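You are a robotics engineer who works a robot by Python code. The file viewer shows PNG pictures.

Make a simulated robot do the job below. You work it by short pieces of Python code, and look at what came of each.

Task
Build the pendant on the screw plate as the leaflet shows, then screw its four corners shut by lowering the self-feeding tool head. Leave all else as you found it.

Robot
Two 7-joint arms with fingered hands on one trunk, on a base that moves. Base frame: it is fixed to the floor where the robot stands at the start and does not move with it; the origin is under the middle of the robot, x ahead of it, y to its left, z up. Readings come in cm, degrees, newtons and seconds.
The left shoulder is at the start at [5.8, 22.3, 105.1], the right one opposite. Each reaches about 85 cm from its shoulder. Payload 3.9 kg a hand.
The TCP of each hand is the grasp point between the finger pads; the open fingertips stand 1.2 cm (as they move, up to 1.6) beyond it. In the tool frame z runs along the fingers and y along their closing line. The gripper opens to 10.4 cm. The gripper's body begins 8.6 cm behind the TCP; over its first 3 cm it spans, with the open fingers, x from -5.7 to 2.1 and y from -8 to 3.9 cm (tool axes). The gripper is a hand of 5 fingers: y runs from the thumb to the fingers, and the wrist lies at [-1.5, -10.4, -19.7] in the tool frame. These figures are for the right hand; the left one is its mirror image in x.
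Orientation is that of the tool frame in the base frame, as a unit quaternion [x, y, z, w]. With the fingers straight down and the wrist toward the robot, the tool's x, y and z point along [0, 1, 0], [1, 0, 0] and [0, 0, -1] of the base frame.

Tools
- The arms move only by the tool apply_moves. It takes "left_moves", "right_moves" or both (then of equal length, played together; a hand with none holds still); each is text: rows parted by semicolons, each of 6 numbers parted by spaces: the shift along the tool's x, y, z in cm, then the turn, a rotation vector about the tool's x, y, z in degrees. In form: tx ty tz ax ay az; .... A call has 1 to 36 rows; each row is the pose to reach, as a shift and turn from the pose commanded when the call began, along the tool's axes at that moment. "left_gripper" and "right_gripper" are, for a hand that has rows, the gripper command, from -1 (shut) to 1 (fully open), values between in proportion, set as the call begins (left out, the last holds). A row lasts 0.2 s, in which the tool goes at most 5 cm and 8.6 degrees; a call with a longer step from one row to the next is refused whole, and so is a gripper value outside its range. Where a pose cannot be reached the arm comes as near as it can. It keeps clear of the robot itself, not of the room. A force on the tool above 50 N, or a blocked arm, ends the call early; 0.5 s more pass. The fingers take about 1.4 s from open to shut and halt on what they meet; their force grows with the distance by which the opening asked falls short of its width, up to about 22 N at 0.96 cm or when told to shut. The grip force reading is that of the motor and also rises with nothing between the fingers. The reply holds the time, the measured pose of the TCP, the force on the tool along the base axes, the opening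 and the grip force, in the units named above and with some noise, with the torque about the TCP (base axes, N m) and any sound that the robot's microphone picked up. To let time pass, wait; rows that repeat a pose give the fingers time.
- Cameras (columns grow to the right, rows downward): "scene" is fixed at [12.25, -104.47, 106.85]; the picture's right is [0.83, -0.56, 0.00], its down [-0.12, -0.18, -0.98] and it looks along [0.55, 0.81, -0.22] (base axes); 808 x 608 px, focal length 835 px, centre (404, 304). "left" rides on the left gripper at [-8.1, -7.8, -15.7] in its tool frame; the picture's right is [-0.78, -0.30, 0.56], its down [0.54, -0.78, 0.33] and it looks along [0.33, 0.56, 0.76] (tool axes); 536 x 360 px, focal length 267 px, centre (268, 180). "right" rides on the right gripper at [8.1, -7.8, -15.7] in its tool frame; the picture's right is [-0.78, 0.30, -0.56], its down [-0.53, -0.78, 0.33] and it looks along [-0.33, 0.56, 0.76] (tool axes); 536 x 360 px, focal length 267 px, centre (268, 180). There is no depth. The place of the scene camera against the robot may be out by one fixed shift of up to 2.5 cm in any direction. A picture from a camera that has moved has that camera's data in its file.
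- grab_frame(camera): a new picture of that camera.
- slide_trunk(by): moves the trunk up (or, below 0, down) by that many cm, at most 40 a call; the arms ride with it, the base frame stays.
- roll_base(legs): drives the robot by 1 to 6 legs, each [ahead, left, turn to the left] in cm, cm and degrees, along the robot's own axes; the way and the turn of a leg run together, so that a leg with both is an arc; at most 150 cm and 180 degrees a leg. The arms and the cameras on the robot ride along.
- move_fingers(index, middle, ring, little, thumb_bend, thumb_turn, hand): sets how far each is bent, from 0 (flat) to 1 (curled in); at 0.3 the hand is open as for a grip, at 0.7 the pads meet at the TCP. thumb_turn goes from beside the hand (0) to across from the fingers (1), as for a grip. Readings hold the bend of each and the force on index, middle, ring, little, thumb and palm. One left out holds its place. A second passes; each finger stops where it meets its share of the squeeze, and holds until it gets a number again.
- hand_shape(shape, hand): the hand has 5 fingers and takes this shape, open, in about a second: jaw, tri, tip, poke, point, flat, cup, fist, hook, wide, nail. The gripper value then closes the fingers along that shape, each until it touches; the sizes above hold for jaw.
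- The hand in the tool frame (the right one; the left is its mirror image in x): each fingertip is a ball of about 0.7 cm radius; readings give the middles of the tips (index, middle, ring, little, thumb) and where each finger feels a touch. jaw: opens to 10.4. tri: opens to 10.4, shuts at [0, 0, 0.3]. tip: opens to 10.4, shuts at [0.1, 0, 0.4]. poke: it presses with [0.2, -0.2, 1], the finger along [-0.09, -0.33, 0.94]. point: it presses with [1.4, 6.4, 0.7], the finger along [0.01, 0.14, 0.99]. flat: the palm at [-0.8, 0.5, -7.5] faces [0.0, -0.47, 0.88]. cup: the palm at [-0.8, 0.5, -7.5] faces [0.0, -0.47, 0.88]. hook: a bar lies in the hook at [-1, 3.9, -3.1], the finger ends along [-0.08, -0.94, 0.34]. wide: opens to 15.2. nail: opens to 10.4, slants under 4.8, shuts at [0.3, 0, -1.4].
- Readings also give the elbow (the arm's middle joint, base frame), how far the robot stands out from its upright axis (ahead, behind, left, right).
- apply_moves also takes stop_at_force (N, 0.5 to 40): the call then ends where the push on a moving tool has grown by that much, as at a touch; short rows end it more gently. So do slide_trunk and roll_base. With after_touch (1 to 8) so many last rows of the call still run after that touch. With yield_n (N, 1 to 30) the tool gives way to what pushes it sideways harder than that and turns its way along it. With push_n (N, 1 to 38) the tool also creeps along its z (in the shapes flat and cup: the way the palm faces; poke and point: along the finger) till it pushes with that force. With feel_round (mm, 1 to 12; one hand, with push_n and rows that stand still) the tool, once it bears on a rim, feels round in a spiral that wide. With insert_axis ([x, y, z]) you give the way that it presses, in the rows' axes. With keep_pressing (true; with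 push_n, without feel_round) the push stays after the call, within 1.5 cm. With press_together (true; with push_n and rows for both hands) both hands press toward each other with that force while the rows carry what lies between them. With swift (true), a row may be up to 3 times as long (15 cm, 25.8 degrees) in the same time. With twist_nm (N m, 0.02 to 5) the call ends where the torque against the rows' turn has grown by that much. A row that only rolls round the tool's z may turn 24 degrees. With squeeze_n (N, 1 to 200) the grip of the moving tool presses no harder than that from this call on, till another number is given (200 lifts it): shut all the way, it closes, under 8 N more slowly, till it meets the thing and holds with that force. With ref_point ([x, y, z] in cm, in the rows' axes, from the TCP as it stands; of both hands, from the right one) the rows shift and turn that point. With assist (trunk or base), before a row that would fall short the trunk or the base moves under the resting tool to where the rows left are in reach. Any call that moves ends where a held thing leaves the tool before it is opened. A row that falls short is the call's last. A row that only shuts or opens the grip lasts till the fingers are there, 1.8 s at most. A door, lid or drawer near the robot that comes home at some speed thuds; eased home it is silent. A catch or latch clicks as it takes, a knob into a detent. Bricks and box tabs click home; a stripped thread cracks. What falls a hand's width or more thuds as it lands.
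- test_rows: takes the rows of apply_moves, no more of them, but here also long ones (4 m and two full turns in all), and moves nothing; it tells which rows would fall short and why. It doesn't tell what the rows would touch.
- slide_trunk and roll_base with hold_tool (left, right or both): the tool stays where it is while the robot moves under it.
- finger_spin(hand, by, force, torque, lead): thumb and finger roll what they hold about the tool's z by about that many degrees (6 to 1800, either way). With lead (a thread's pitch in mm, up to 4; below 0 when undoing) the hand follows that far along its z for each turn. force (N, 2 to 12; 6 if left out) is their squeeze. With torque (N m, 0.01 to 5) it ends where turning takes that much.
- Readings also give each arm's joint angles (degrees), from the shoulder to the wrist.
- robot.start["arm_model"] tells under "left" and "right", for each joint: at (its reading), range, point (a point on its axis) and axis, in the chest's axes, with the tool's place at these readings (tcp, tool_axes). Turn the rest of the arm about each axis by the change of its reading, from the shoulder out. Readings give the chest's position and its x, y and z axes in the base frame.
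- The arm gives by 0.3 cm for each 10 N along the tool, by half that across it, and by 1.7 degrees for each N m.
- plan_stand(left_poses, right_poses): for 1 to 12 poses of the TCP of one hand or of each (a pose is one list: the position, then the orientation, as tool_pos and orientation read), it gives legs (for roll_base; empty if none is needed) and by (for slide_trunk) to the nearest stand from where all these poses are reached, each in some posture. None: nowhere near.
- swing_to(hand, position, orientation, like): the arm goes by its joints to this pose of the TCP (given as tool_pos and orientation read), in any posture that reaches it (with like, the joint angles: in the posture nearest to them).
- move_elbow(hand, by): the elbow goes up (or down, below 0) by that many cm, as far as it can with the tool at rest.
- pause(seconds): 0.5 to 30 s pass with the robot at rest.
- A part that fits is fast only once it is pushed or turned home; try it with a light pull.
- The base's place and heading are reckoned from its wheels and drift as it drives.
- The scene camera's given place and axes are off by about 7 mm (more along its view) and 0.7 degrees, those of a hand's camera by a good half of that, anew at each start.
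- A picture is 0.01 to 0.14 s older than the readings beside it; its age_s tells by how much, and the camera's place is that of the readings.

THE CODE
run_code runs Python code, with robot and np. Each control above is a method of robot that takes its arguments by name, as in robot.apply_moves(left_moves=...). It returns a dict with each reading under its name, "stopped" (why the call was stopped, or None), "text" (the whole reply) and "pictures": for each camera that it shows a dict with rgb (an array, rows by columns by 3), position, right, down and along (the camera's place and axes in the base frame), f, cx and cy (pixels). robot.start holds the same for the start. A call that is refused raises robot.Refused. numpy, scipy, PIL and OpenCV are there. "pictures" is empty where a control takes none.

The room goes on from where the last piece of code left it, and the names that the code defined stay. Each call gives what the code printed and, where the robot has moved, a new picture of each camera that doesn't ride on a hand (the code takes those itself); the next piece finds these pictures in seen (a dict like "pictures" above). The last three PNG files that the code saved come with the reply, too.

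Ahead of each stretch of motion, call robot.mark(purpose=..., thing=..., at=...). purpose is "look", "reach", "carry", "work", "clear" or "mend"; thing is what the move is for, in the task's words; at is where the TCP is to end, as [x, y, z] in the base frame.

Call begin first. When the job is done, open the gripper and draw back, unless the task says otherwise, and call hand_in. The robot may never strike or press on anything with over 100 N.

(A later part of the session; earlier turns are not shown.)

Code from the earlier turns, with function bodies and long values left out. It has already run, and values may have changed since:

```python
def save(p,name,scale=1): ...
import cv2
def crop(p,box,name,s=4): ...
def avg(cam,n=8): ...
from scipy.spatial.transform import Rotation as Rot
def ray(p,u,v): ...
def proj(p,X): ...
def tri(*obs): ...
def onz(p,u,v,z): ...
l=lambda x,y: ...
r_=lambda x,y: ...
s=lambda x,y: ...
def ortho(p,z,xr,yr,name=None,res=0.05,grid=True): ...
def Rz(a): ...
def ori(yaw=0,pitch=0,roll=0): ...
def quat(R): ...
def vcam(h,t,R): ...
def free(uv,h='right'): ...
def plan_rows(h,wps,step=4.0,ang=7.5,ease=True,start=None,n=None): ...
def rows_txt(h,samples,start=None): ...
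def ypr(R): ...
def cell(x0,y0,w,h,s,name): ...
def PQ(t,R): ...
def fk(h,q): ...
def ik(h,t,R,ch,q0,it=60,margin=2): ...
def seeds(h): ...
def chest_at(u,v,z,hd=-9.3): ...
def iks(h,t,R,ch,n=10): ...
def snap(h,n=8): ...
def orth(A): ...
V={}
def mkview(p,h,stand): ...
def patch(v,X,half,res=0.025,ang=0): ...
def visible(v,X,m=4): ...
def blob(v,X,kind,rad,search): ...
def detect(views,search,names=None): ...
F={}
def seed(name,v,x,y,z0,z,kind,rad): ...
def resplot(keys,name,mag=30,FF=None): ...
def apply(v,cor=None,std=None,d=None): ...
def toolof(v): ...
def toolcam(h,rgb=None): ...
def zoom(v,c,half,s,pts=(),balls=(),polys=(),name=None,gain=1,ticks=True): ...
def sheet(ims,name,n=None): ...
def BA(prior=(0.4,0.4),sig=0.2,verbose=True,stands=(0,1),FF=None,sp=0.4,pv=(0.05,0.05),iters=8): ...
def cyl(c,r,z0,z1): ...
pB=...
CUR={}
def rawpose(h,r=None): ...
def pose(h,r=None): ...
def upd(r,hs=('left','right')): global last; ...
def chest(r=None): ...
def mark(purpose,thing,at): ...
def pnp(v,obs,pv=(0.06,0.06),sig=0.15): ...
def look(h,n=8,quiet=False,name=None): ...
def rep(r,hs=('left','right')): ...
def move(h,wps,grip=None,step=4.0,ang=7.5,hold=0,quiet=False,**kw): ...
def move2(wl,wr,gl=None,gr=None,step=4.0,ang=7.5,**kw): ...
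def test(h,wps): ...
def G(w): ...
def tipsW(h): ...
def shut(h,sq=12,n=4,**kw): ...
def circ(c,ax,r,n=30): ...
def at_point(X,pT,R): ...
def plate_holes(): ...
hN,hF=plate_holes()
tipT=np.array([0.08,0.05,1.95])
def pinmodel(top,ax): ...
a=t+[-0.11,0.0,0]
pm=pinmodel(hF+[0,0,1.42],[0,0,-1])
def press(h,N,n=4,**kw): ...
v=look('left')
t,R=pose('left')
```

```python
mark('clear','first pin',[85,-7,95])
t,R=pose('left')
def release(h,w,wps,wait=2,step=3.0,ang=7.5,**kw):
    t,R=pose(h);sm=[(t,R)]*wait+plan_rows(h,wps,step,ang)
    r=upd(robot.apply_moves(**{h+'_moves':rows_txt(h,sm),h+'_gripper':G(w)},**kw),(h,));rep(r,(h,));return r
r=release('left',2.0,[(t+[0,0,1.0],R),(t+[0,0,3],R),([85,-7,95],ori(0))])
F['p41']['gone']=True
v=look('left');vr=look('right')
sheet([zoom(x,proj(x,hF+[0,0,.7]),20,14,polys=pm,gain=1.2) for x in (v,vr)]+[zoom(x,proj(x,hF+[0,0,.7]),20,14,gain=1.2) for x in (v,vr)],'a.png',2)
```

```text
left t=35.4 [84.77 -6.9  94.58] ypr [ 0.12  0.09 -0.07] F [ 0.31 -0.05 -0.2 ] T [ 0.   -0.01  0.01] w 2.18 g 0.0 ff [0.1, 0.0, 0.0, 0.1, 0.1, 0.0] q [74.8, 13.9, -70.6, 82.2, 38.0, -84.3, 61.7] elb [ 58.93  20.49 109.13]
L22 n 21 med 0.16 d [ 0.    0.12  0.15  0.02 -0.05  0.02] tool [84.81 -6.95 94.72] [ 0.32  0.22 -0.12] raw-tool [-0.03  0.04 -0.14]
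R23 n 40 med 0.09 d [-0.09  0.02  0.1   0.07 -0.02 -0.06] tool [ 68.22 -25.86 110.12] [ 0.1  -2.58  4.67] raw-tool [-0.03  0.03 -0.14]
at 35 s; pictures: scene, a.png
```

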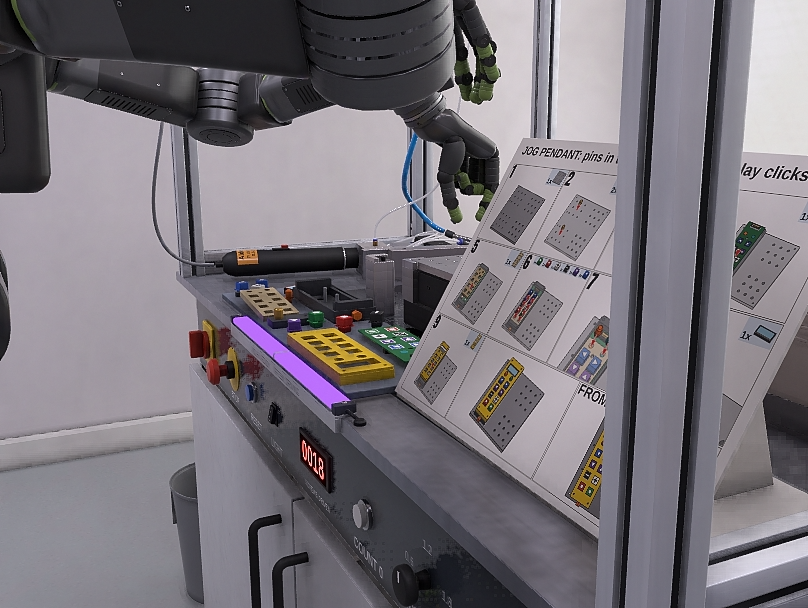

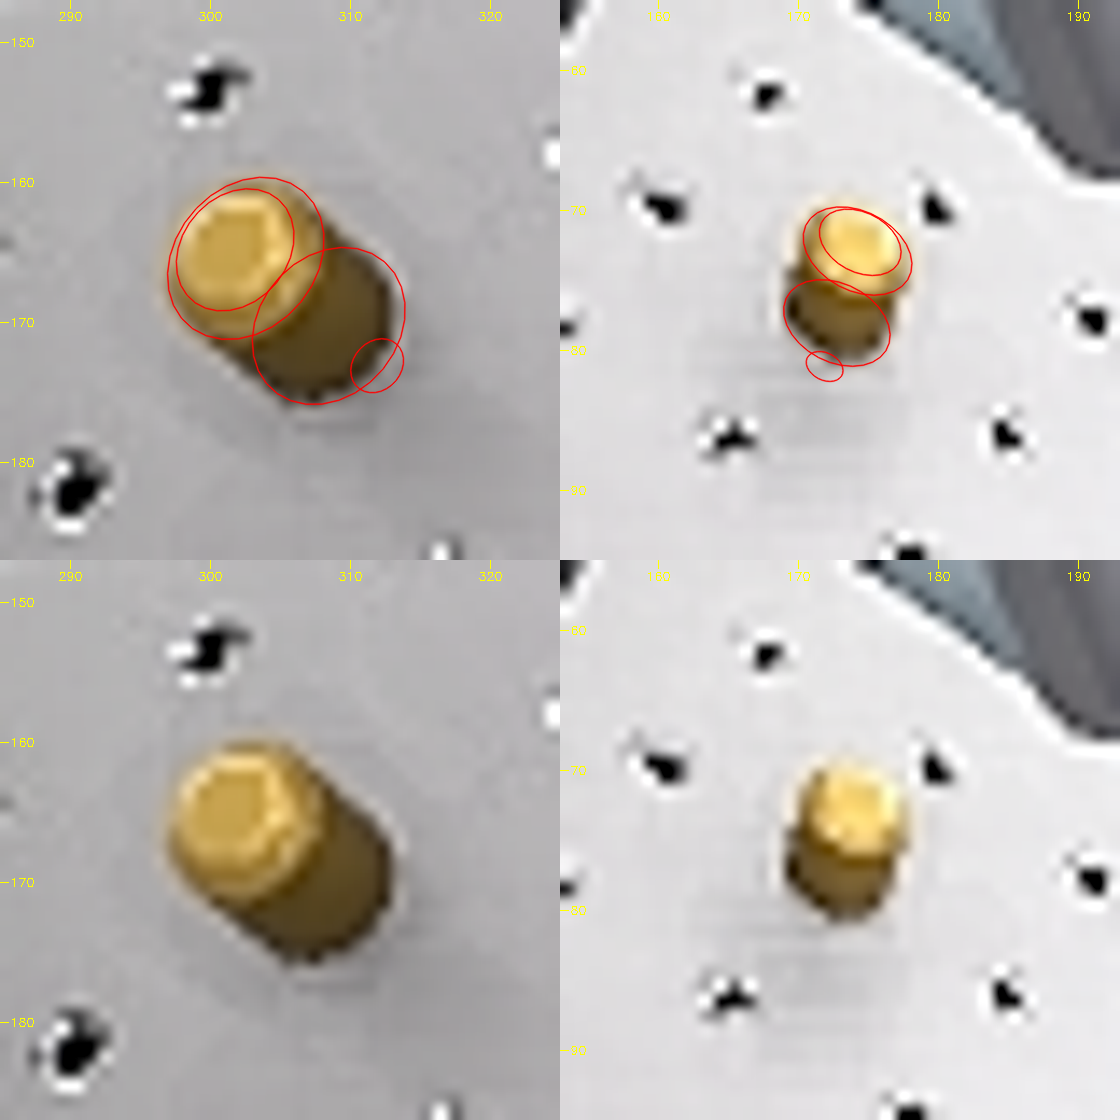

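```python
mark('reach','second pin',[59.9,-1.92,83.2])
r=move('left',[([70,-4,94],ori(0)),([60.5,-2,89],ori(0)),([59.9,-1.92,85.2],ori(0))],hold=1)
v=look('left');tw=tipsW('left')
sheet([zoom(v,proj(v,pB),35,10,polys=pinmodel(pB,[0,0,-1])[:3],balls=[(tw[0],.7),(tw[4],.7)],gain=1.2)],'a.png')
```

```text
left t=37.6 [60.24 -1.65 85.12] ypr [-0.29 -0.04  0.48] F [-0.62  0.71  0.2 ] T [0.02 0.03 0.  ] w 2.18 g 0.2 ff [0.1, 0.0, 0.0, 0.0, 0.0, 0.0] q [55.0, 31.8, -84.0, 132.9, 19.5, -102.1, 88.2] elb [ 51.33  29.85 100.71]
L24 n 12 med 0.15 d [ 0.08  0.06 -0.12  0.02  0.02 -0.05] tool [60.13 -1.53 85.05] [-0.25  0.    0.42] raw-tool [ 0.11 -0.12  0.07]
at 38 s; pictures: scene, a.png
```

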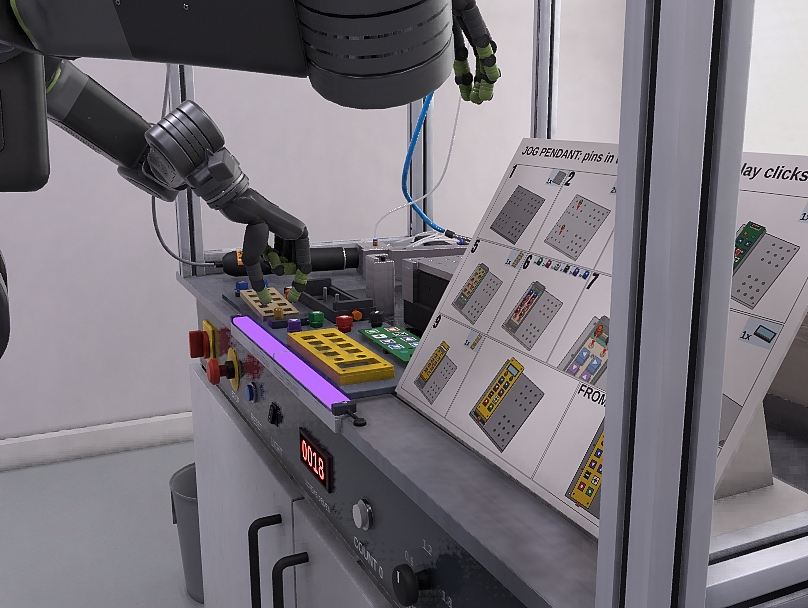

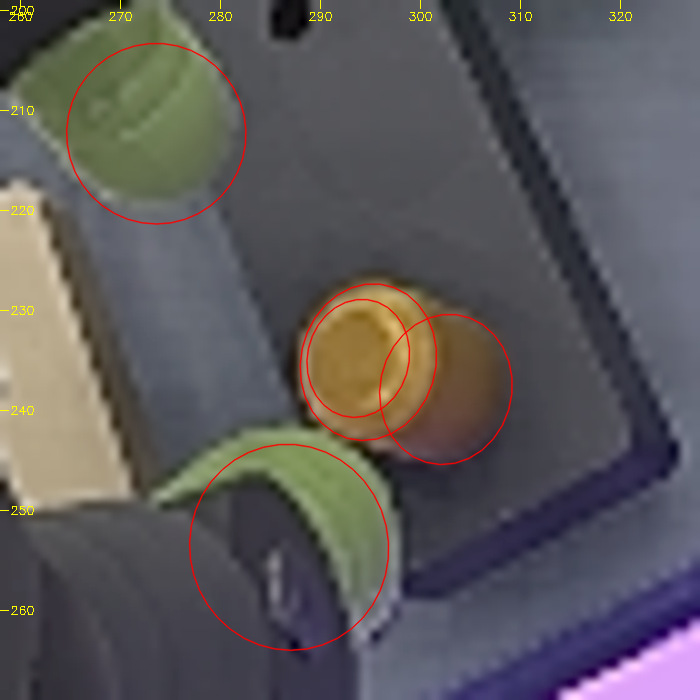

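```python
r=move('left',[([59.9,-1.92,84.3],ori(0)),([59.9,-1.92,83.25],ori(0))],step=1.0,stop_at_force=4)
v=look('left')
r=shut('left',12,n=2)
v=look('left');t,R=pose('left');print('pin top in tool',R.T@(pB-t))
if r['left_grip_width']>0.3 and r['left_grasp_force']>3:
    mark('carry','second pin',[81.4,-9.6,90.3])
    r=move('left',[(t+[0,0,2],None),([62,-3,92.5],ori(0)),([78,-8.5,93.3],ori(0)),(at_point(hN+[0.1,0.15,0.7],tipT,ori(0)),ori(0))],step=3.5,hold=1)
    v=look('left');sv=look('scene');t,R=pose('left');print('tip-hole',t+R@tipT-hN)
    pm=pinmodel(t+R@[0.05,0.03,-0.27],R@[0,0,1])
    sheet([zoom(x,proj(x,t+R@[0,0,1]),20,18,polys=pm+[circ(hN,[0,0,1],.22)],gain=1.3) for x in (v,sv)],'a.png')
```

```text
left t=38.9 [59.75 -2.09 83.35] ypr [-0.37 -0.34  0.13] F [0.27 0.85 0.1 ] T [0. 0. 0.] w 2.18 g 0.0 ff [0.0, 0.1, 0.0, 0.0, 0.0, 0.0] q [53.0, 31.3, -85.6, 131.4, 16.8, -100.4, 88.8] elb [50.48 29.88 99.53]
L25 n 11 med 0.13 d [ 0.05 -0.04  0.04 -0.03 -0.   -0.1 ] tool [59.72 -2.05 83.36] [-0.27 -0.21  0.02] raw-tool [ 0.03 -0.05 -0.01]
left t=40.3 [59.8  -2.08 83.33] ypr [-0.29 -0.34  0.13] F [ 1.77 -0.93 -0.3 ] T [ 0.   -0.02  0.01] w 0.79 g 12.1 ff [11.3, 0.1, 0.1, 0.0, 9.8, 0.1] q [53.0, 31.3, -85.6, 131.3, 16.8, -100.3, 88.8] elb [50.48 29.88 99.53]
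  >> left_mean force [0.45, -0.11, 0.22]
  >> left_touch [[0.07, 0.6, 0.41], None, None, None, [0.11, -0.6, 0.22]]
[-0.07, 1.06, 0.34] [-0.03, -1.08, 0.27]
L26 n 10 med 0.13 d [ 0.05 -0.01  0.04 -0.    0.02 -0.07] tool [59.78 -2.02 83.34] [-0.29 -0.2   0.02] raw-tool [ 0.02 -0.05 -0.01]
pin top in tool [ 0.08  0.09 -0.14]
left t=43.0 [81.45 -9.48 91.79] ypr [ 0.12  0.09 -0.07] F [-0.28 -0.75  0.3 ] T [-0.01  0.03 -0.01] w 0.78 g 11.9 ff [10.7, 0.1, 0.0, 0.1, 10.7, 0.0] q [73.0, 12.9, -75.4, 87.1, 36.0, -85.4, 69.1] elb [ 59.02  20.09 107.48]
  >> left_touch [[-0.01, 0.5, 0.34], None, None, None, [0.12, -0.62, 0.34]]
L27 n 20 med 0.16 d [ 0.02  0.05  0.08  0.   -0.04 -0.02] tool [81.44 -9.45 91.79] [ 0.22  0.   -0.11] raw-tool [ 0.02 -0.03 -0.  ]
tip-hole [0.1  0.24 0.74]
at 43 s; pictures: scene, a.png
```

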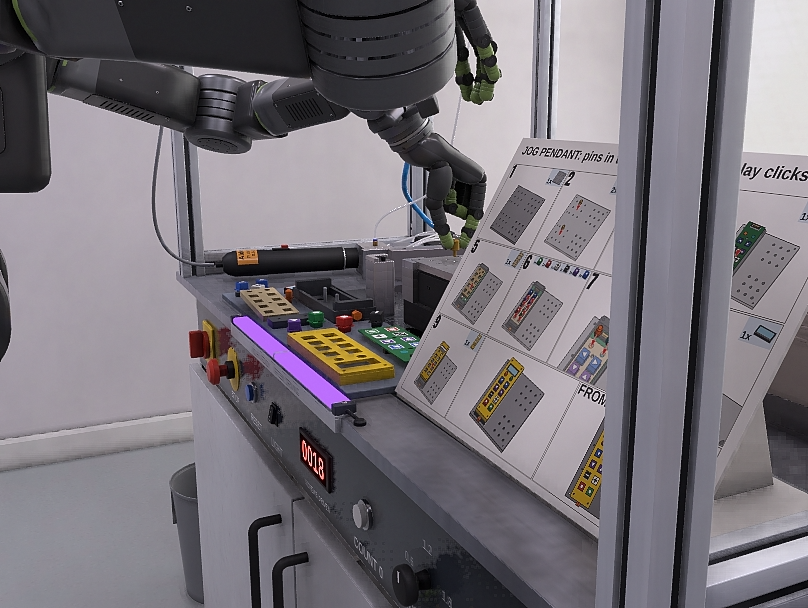

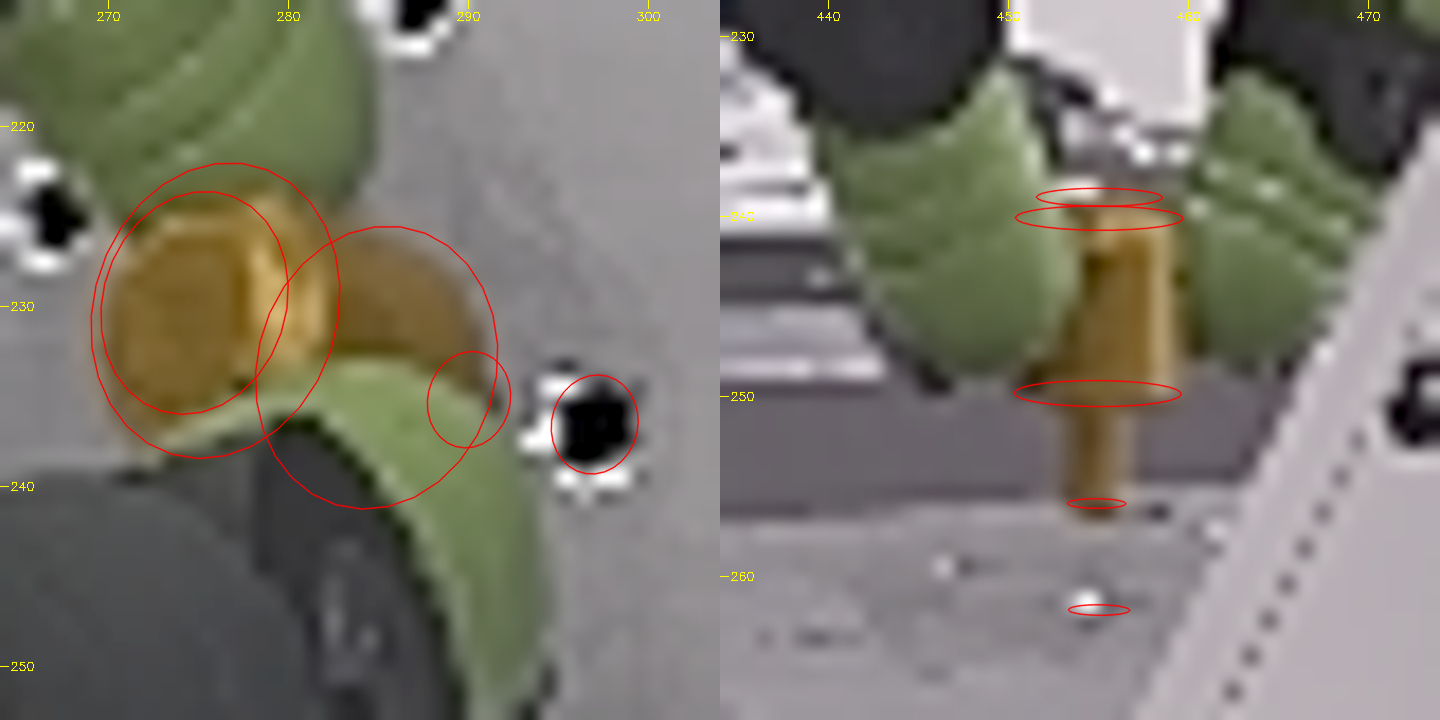

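```python
mark('work','second pin',[81.4,-9.7,90.3])
tipT=np.array([0.11,0.02,2.04]);R=ori(0)
a=at_point(hN+[0,0,0.3],tipT,R)
sm=plan_rows('left',[(a,R)],step=1)+[(a,R)]+plan_rows('left',[(a+[0,0,-1.2],R)],step=0.17,start=(a,R))
r=upd(robot.apply_moves(left_moves=rows_txt('left',sm),stop_at_force=4),('left',));rep(r,('left',))
v=look('left');sv=look('scene');t,R=pose('left');print('tip-hole',t+R@tipT-hN)
pm=pinmodel(hN+[0,0,1.42],[0,0,-1])
sheet([zoom(x,proj(x,t+R@[0,0,1]),20,18,polys=pm,gain=1.3) for x in (v,sv)],'a.png')
```

```text
STOPPED: stopped in row 8 (left hand): the force on the tool changed by as much as was asked; the commanded pose now lies on the row's line, as far along as the tool got
left t=45.2 [ 81.35 -10.06  91.18] ypr [ 0.12  0.09 -0.07] F [ 0.29 -0.56  1.6 ] T [-0.01  0.04 -0.02] w 0.78 g 11.7 ff [10.9, 0.0, 0.0, 0.0, 10.8, 0.0] q [72.4, 12.0, -75.7, 86.2, 35.2, -84.9, 69.4] elb [ 58.63  19.16 107.12]
  >> left_touch [[-0.15, 0.48, 0.44], None, None, None, [0.11, -0.57, 0.3]]
  >> stopped in row 8 (left hand) the force on the tool changed by as much as was asked; the commanded pose now lies on the row's line, as far along as the tool got
L29 n 18 med 0.19 d [ 0.16 -0.01 -0.01  0.05  0.04  0.05] tool [ 81.4  -10.01  91.13] [ 0.19  0.16 -0.08] raw-tool [-0.06 -0.05  0.05]
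tip-hole [ 0.04 -0.29 -0.01]
at 45 s; pictures: scene, a.png
```

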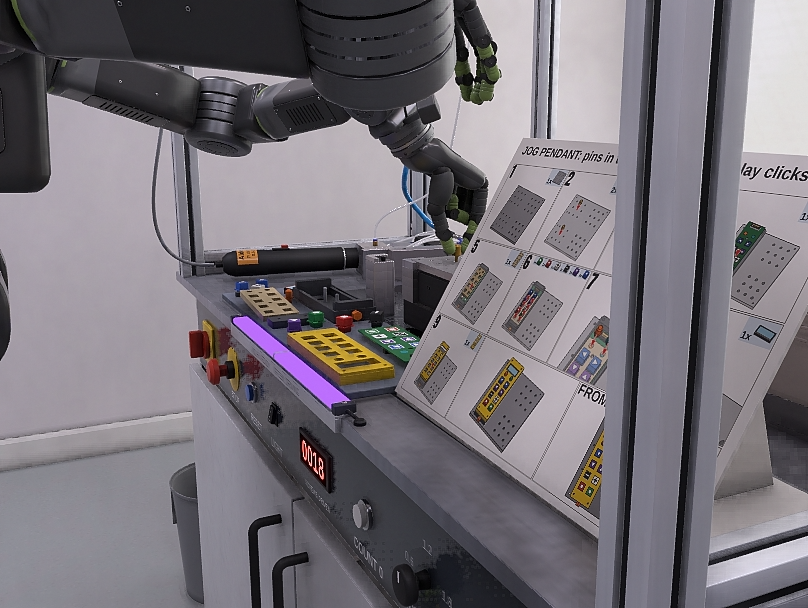

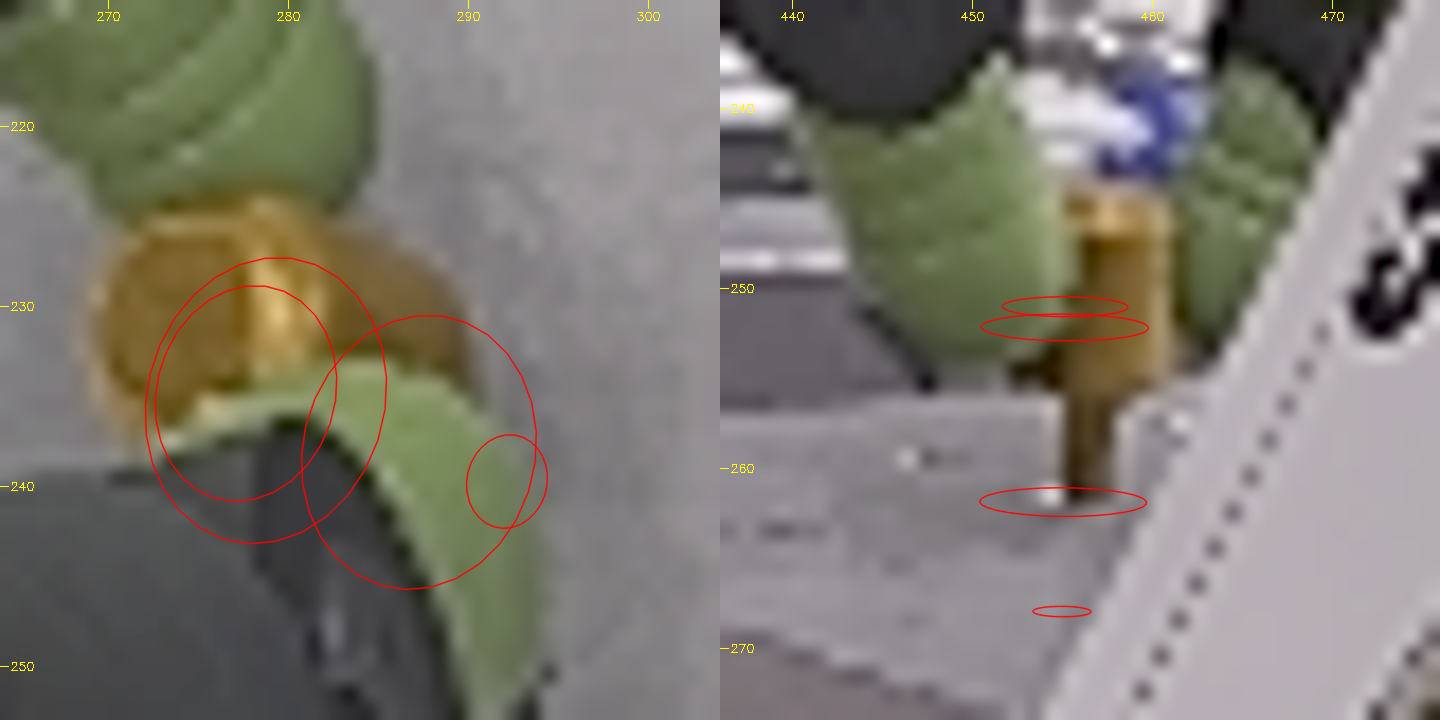

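```python
mark('mend','second pin',[81.35,-9.75,90.3])
t,R=pose('left')
r=move('left',[(t+[0,0,0.2],R),(t+[-0.06,0.25,0.2],R)],hold=2)
v=look('left');sv=look('scene');t,R=pose('left');print('tip-hole',t+R@tipT-hN)
pm=pinmodel(t+R@[0.11,0.02,-0.18],R@[0,0,1])
sheet([zoom(x,proj(x,t+R@[0,0,1]),20,18,polys=pm+[circ(hN,[0,0,1],.22)],gain=1.3) for x in (v,sv)],'a.png')
```

```text
left t=46.1 [81.34 -9.66 91.28] ypr [ 0.12  0.09 -0.07] F [-0.34  0.25 -0.7 ] T [ 0.01  0.   -0.01] w 0.78 g 12.1 ff [10.8, 0.0, 0.0, 0.0, 10.8, 0.0] q [72.4, 12.6, -75.5, 86.9, 35.3, -85.1, 69.4] elb [ 58.58  19.31 107.17]
  >> left_mean force [0.02, 0.25, 0.22]
  >> left_touch [[-0.03, 0.47, 0.35], None, None, None, [0.1, -0.6, 0.36]]
L31 n 20 med 0.19 d [ 0.18  0.15  0.    0.03 -0.04  0.01] tool [81.29 -9.67 91.28] [ 0.24  0.13 -0.11] raw-tool [ 0.05  0.01 -0.  ]
tip-hole [-0.07  0.05  0.14]
at 46 s; pictures: scene, a.png
```

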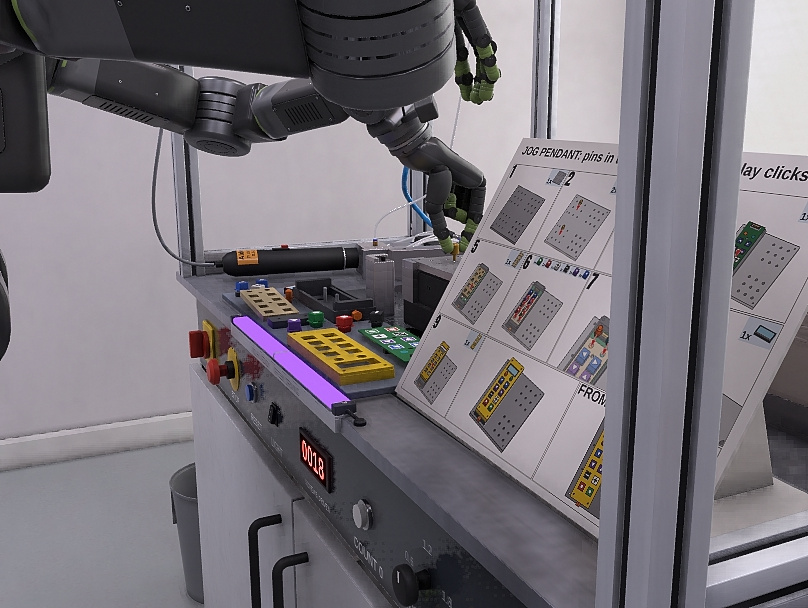

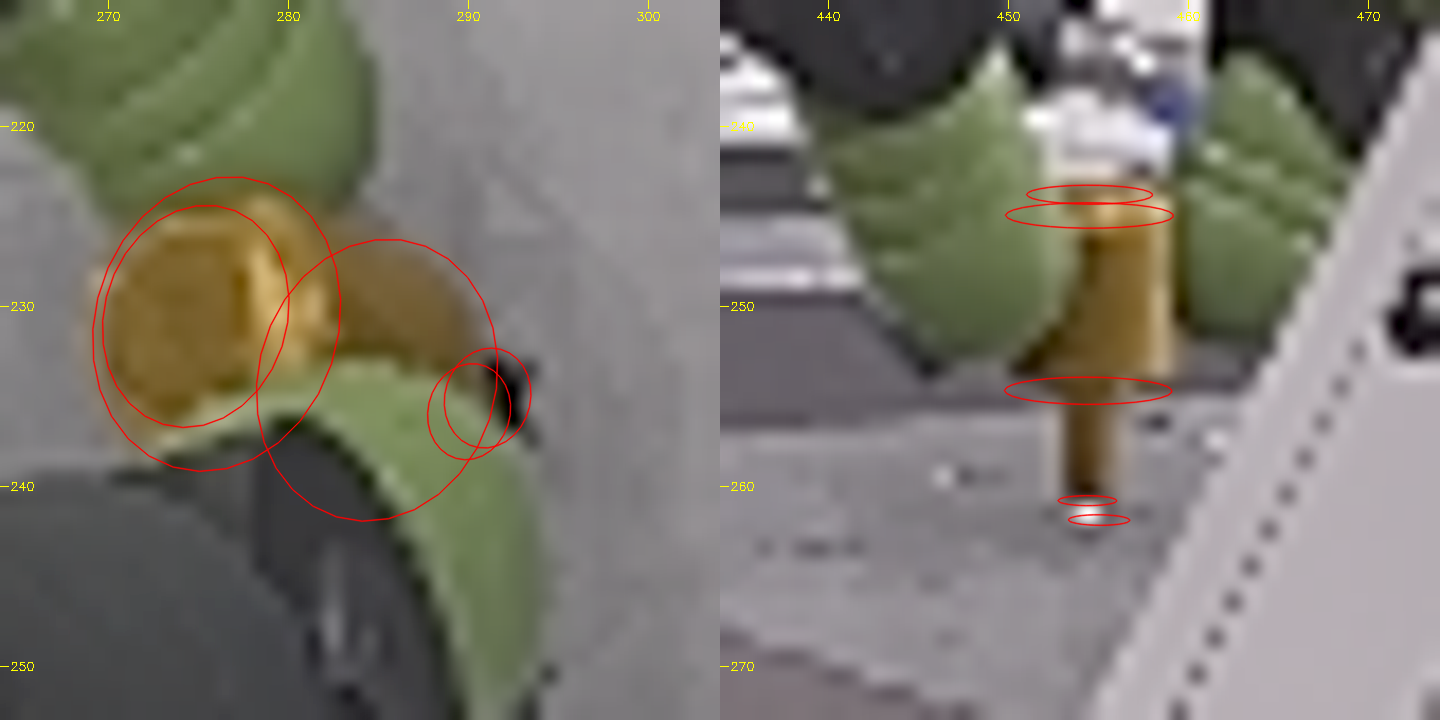

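```python
mark('work','second pin',[81.35,-9.75,90.3])
a=t+[0.04,-0.07,0]
r=move('left',[(a,R),(a+[0,0,-1.1],R)],step=0.15,stop_at_force=4)
v=look('left');sv=look('scene');t,R=pose('left');print('tip-hole',t+R@tipT-hN)
pm=pinmodel(hN+[0,0,1.42],[0,0,-1])
sheet([zoom(x,proj(x,t+R@[0,0,1]),20,18,polys=pm,gain=1.3) for x in (v,sv)],'a.png')
```

```text
left t=48.2 [81.36 -9.71 90.13] ypr [ 0.12  0.09 -0.07] F [-0.17 -0.84  1.5 ] T [-0.04 -0.03  0.  ] w 0.78 g 12.3 ff [12.2, 0.0, 0.0, 0.0, 11.1, 0.1] q [71.4, 12.5, -76.0, 86.3, 34.3, -84.1, 69.6] elb [ 58.45  19.65 106.84]
  >> left_touch [[-0.04, 0.56, 0.45], None, None, None, [0.1, -0.63, 0.31]]
L33 n 18 med 0.22 d [-0.02 -0.    0.1  -0.01 -0.03  0.03] tool [81.37 -9.71 90.25] [ 0.21  0.2  -0.15] raw-tool [-0.01  0.   -0.12]
tip-hole [ 0.01  0.01 -0.9 ]
at 48 s; pictures: scene, a.png
```

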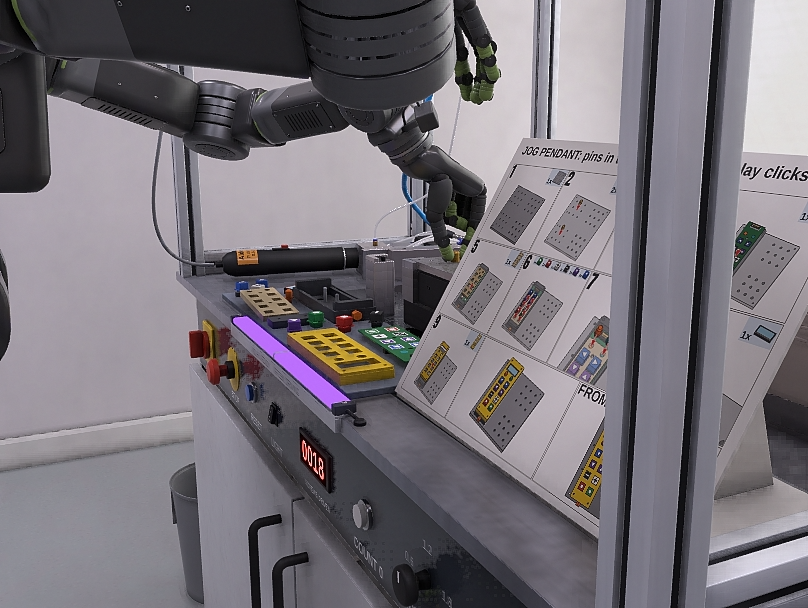

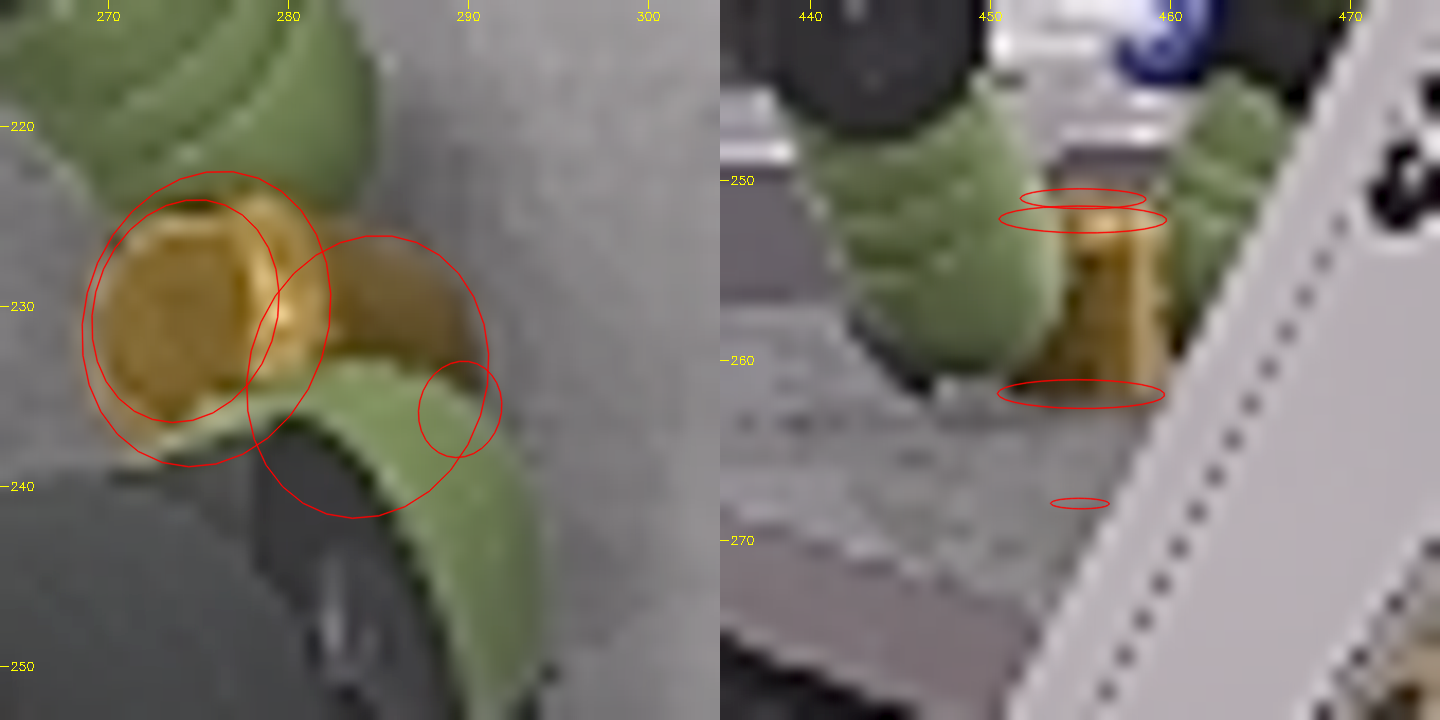

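```python
for k in list(V):
    if V[k]['h']=='scene' and k!='S0': del V[k]
e=BA(verbose=True)
print({n:F[n]['X'] for n in ('s1','s2','s3','s4','p11','p41')})
def ov(k,z,xr,yr,res=0.02,gain=1.6):
    v=V[k] if isinstance(k,str) else k
    v2=dict(v);v2['rgb']=(255*(v['rgb']/255.)**(1/gain)).astype(np.uint8)
    xs=np.arange(xr[1],xr[0],-res);ys=np.arange(yr[1],yr[0],-res)
    X,Y=np.meshgrid(xs,ys,indexing='ij')
    uv=proj(v,np.stack([X,Y,np.full_like(X,z)],-1)).astype(np.float32)-0.5
    im=cv2.remap(v2['rgb'],uv[...,0],uv[...,1],cv2.INTER_CUBIC)
    for x in range(int(np.ceil(xr[0])),int(np.floor(xr[1]))+1):
        i=int(round((xr[1]-x)/res)); cv2.putText(im,str(x),(2,i+4),0,0.4,(255,0,0),1)
        for y in range(int(np.ceil(yr[0])),int(np.floor(yr[1]))+1):
            j=int(round((yr[1]-y)/res)); cv2.circle(im,(j,i),1,(255,0,0),-1)
    for y in range(int(np.ceil(yr[0])),int(np.floor(yr[1]))+1):
        j=int(round((yr[1]-y)/res)); cv2.putText(im,str(y),(j-8,12),0,0.4,(255,0,0),1)
    return im
sheet([ov(k,83,(65,78),(-6,15),0.025) for k in ('L2','L0','R4','L3')],'a.png',2)
sheet([zoom(V['S0'],(338,290),60,10,gain=1.6)],'b.png')
```

```text
{'L0': (12, 0.1), 'L1': (21, 0.12), 'L11': (27, 0.04), 'L13': (16, 0.06), 'L15': (15, 0.07), 'L16': (38, 0.08), 'L18': (12, 0.07), 'L19': (11, 0.09), 'L2': (30, 0.1), 'L20': (9, 0.08), 'L21': (10, 0.08), 'L22': (21, 0.13), 'L24': (12, 0.09), 'L25': (10, 0.06), 'L26': (10, 0.08), 'L27': (20, 0.1), 'L29': (16, 0.1), 'L3': (27, 0.09), 'L31': (19, 0.09), 'L33': (17, 0.09), 'R0': (35, 0.09), 'R1': (33, 0.16), 'R23': (40, 0.08), 'R3': (21, 0.27), 'R4': (41, 0.13), 'R5': (41, 0.11), 'R6': (41, 0.09), 'S0': (14, 0.13)}
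{'left': array([-0.42, -0.15, -0.53,  0.15, -0.32,  0.09]), 'right': array([-0.17,  0.98, -0.18,  0.19, -0.22, -0.13]), 'scene': array([ 1.7 , -0.45, -1.47, -0.06,  0.47,  0.5 ])} {0: array([ 0.22, -0.28, -0.14]), 1: array([ 0.12, -0.13, -0.06]), 2: array([0., 0., 0.])} tips [ 0.21 -0.17  0.13  0.03  0.13  0.81  0.67  0.68]
sd [0.05 0.05 0.06 0.05 0.06 0.04 0.05 0.05 0.05 0.06 0.05 0.05]
{'s1': array([71.83, -3.5 , 83.97]), 's2': array([67.23, -3.47, 83.96]), 's3': array([71.96, 12.49, 83.99]), 's4': array([67.35, 12.51, 84.03]), 'p11': array([81.33, -9.68, 89.11]), 'p41': array([91.35, -9.71, 89.1 ])}
at 48 s; pictures: a.png, b.png
```

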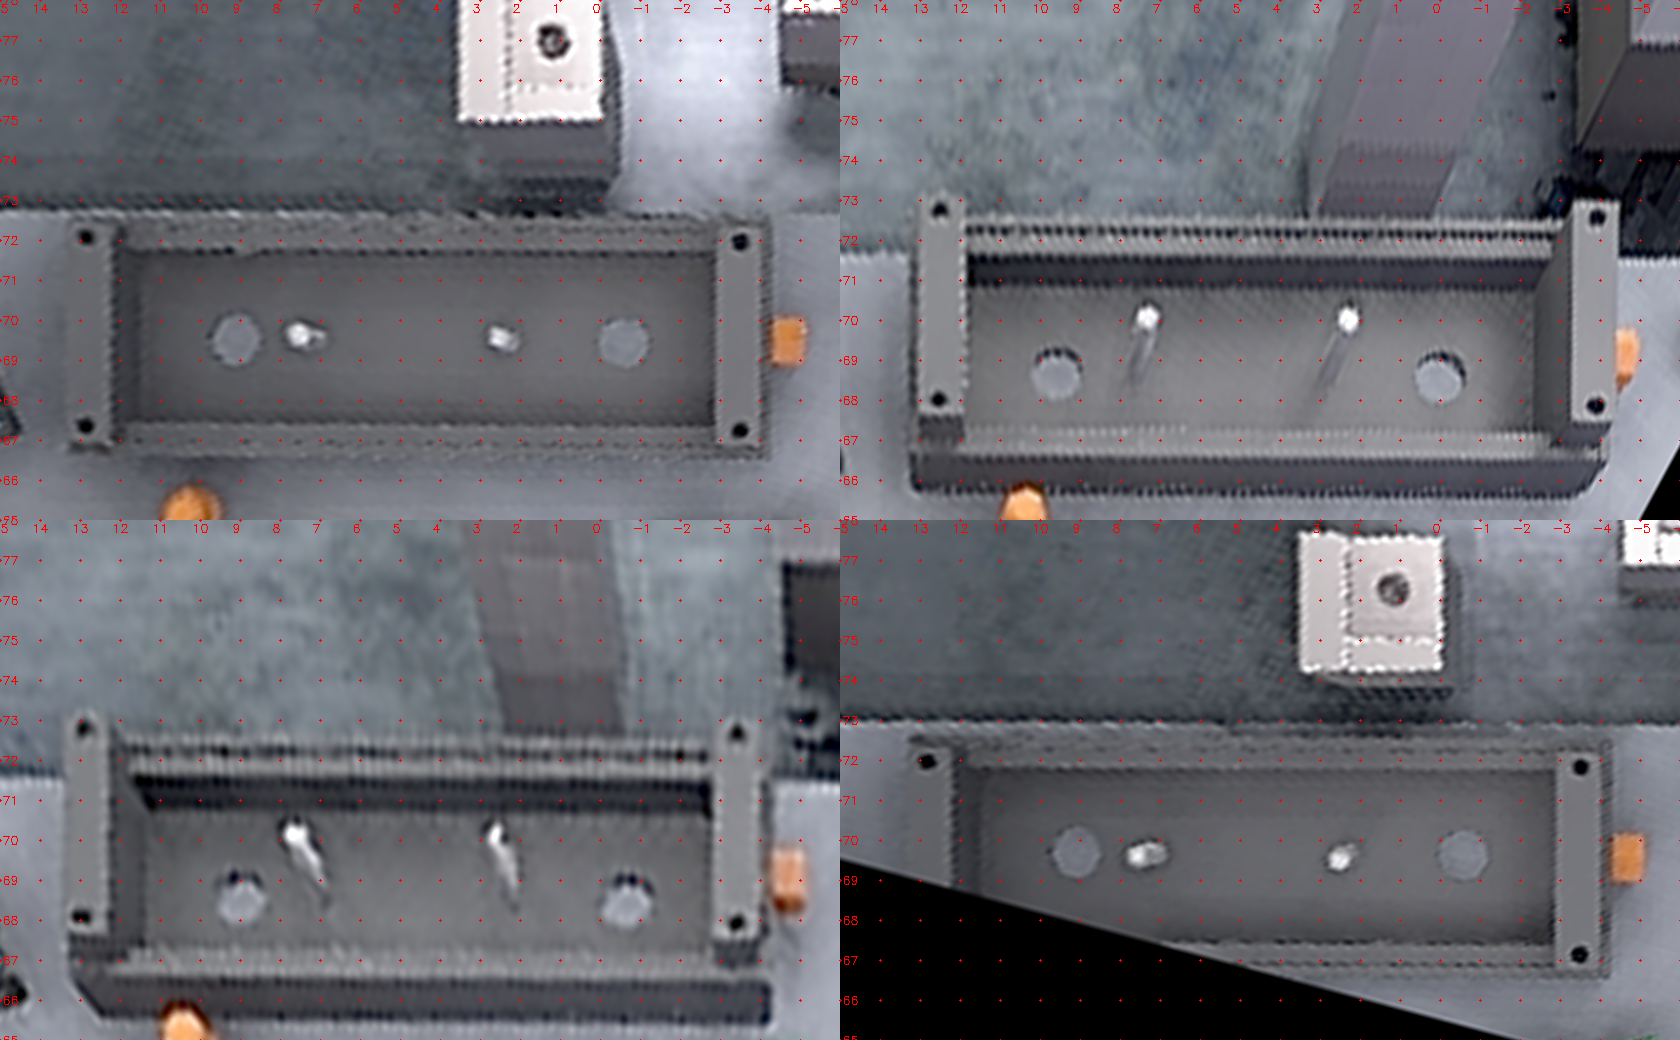

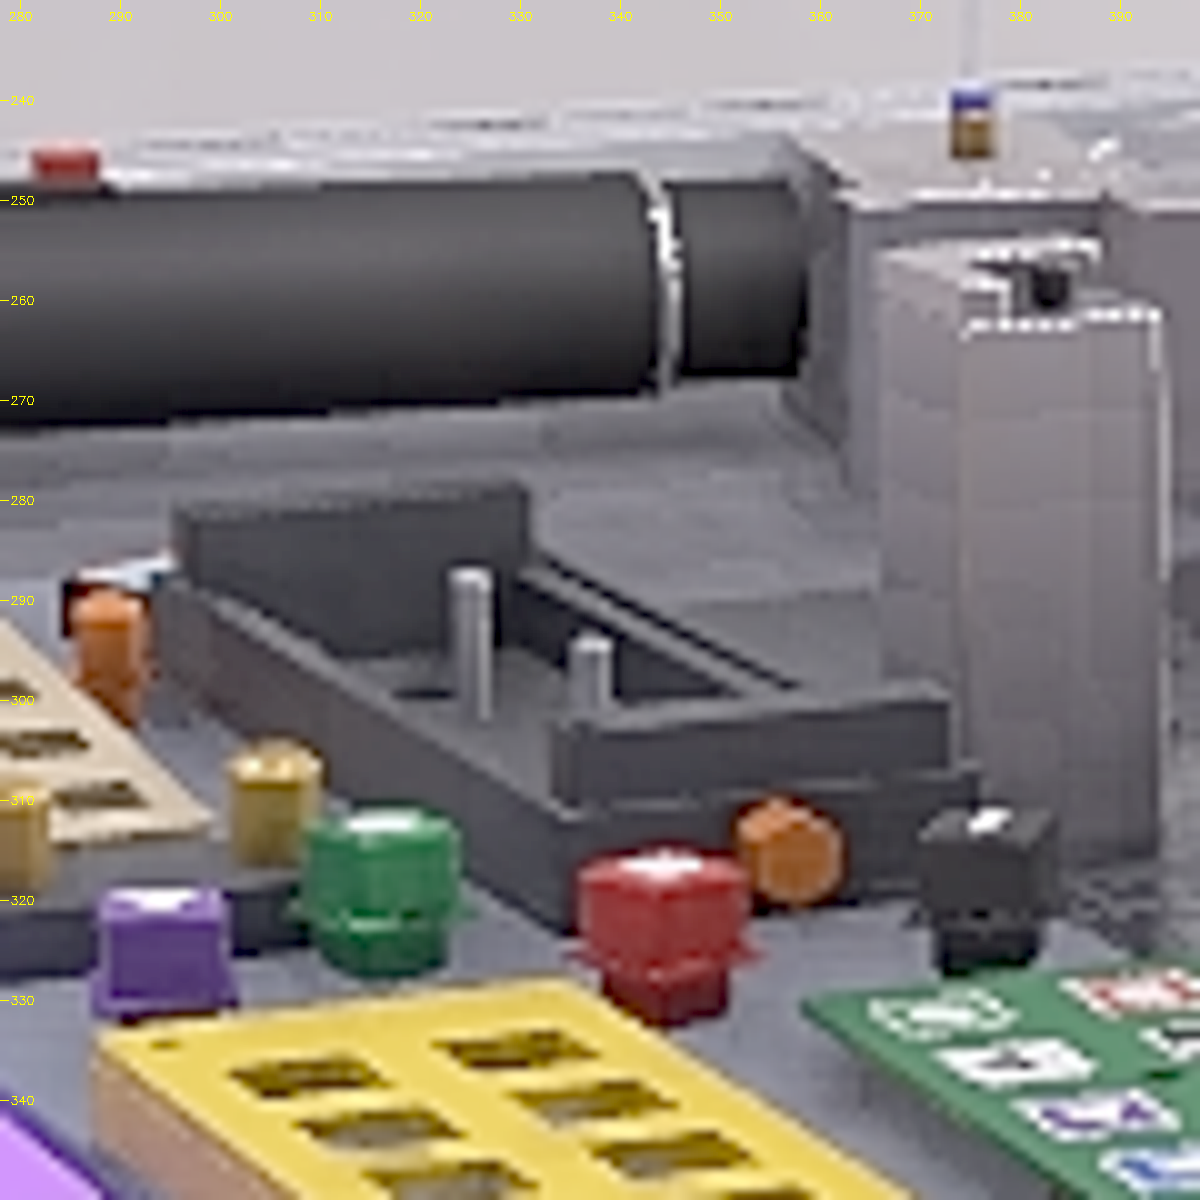

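```python
CMD={};BIG={'left':False,'right':False}
def est(h):
    t,R=pose(h)
    if h not in CMD: return t,R
    c,Rc=CMD[h];al=(0.5 if BIG[h] else 0.9) if h in CUR else 0.25
    if np.linalg.norm(c-t)>0.8: return t,R
    return c+al*(t-c),Rc@Rot.from_rotvec(al*Rot.from_matrix(Rc.T@R).as_rotvec()).as_matrix()
def run(h,sm,st,grip=None,quiet=False,**kw):
    a={h+'_moves':rows_txt(h,sm,st)}
    if grip is not None: a[h+'_gripper']=float(grip)
    r=upd(robot.apply_moves(**a,**kw),(h,))
    BIG[h]=np.linalg.norm(sm[-1][0]-st[0])>3.5
    if r['stopped'] or 'push_n' in kw or 'yield_n' in kw: CMD.pop(h,None)
    else: CMD[h]=sm[-1]
    if not quiet: rep(r,(h,))
    return r
def move(h,wps,grip=None,step=4.0,ang=7.5,hold=0,wait=0,quiet=False,**kw):
    st=est(h);sm=[st]*wait+plan_rows(h,wps,step,ang,start=st); sm+=[sm[-1]]*hold
    return run(h,sm,st,grip,quiet,**kw)
def rel(h,ds,**kw):
    t,R=est(h);return move(h,[(t+np.array(d,float),R) for d in ds],**kw)
def shut(h,sq=12,n=2,**kw):
    st=est(h);r=run(h,[st]*n,st,-1,squeeze_n=sq,**kw);print(r[h+'_fingertips']);return r
def press(h,N,n=4,**kw):
    st=est(h);return run(h,[st]*n,st,push_n=N,**kw)
def release(h,w,wps,wait=2,step=3.0,**kw): return move(h,wps,grip=G(w),wait=wait,step=step,**kw)
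def shape(h,s):
    r=upd(robot.hand_shape(shape=s,hand=h),(h,));print(r[h+'_fingertips'],r[h+'_grip_width']);return r
F['p11']['gone']=True
mark('clear','second pin',[72,4,96])
t,R=pose('left')
r=release('left',2.0,[(t+[0,0,1.0],R),(t+[0,0,3],R),([70,5.2,96],ori(-0.4))])
mark('reach','bottom shell',[69.6,5.2,82.7])
r=shape('left','tri')
v=look('left',name='a.png')
```

```text
left t=51.9 [69.99  5.14 95.9 ] ypr [-0.78 -0.25  0.06] F [ 0.43  1.08 -0.2 ] T [ 0.03  0.   -0.05] w 2.1 g 0.1 ff [0.1, 0.0, 0.0, 0.1, 0.0, 0.1] q [69.5, 42.9, -68.4, 125.6, 43.8, -93.8, 71.6] elb [ 51.65  35.21 108.67]
[[-0.85, 5.54, 0.35], [0.86, 5.37, 0.37], [2.47, -0.63, -5.54], [3.62, -0.72, -6.17], [0.08, -5.76, 0.22]] 9.45
L35 n 27 med 0.14 d [-0.05 -0.05 -0.1   0.01 -0.02  0.09] tool [70.01  5.15 95.94] [-0.78 -0.23  0.  ] raw-tool [ 0.02  0.04 -0.02]
at 53 s; pictures: scene, a.png
```

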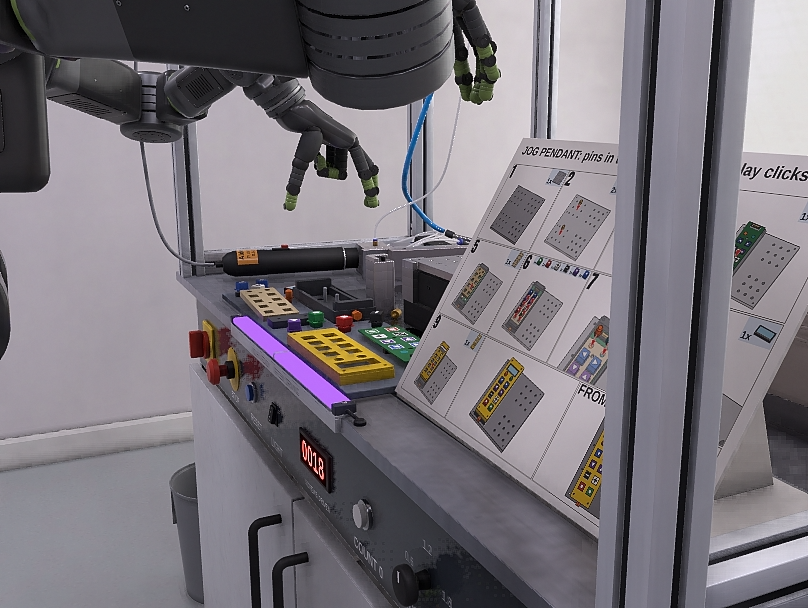

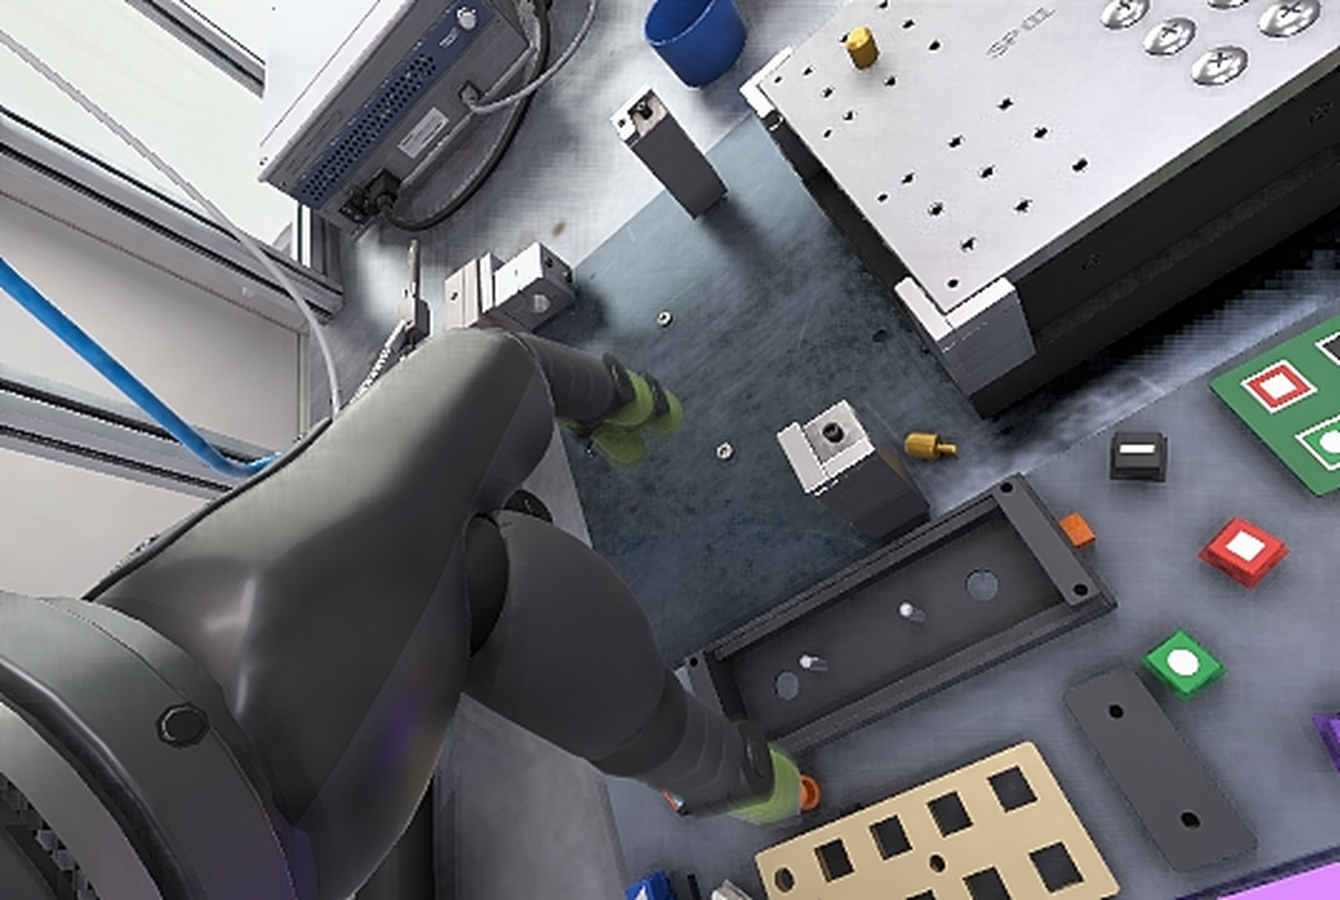

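```python
r=upd(robot.pause(seconds=0.5));print(r['left_fingertips'],r['left_grip_width'])
F['p11'].pop('gone')
v=look('left');vr=look('right');sv=look('scene')
X=onz(v,370,178,81.4);print(X)
sheet([zoom(x,proj(x,X),25,10,gain=1.3) for x in (v,vr,sv)],'a.png')
sheet([ov(v,81.4,(70,84),(-10,6),0.02,1.3),ov(v,89,(70,84),(-10,6),0.02,1.0)],'b.png')
```

```text
[[-0.93, 5.88, 0.27], [0.74, 5.88, 0.36], [2.47, -0.63, -5.54], [3.62, -0.72, -6.17], [0.11, -5.96, 0.07]] 9.57
L36 n 28 med 0.14 d [-0.04 -0.04 -0.09  0.01 -0.    0.09] tool [70.01  5.14 95.94] [-0.78 -0.23 -0.01] raw-tool [ 0.02  0.03 -0.02]
R37 n 40 med 0.09 d [-0.03 -0.05 -0.   -0.03  0.   -0.03] tool [ 68.28 -25.85 110.05] [ 0.06 -2.62  4.62] raw-tool [-0.03  0.05  0.  ]
[76.46 -1.77 81.4 ]
at 58 s; pictures: scene, a.png, b.png
```

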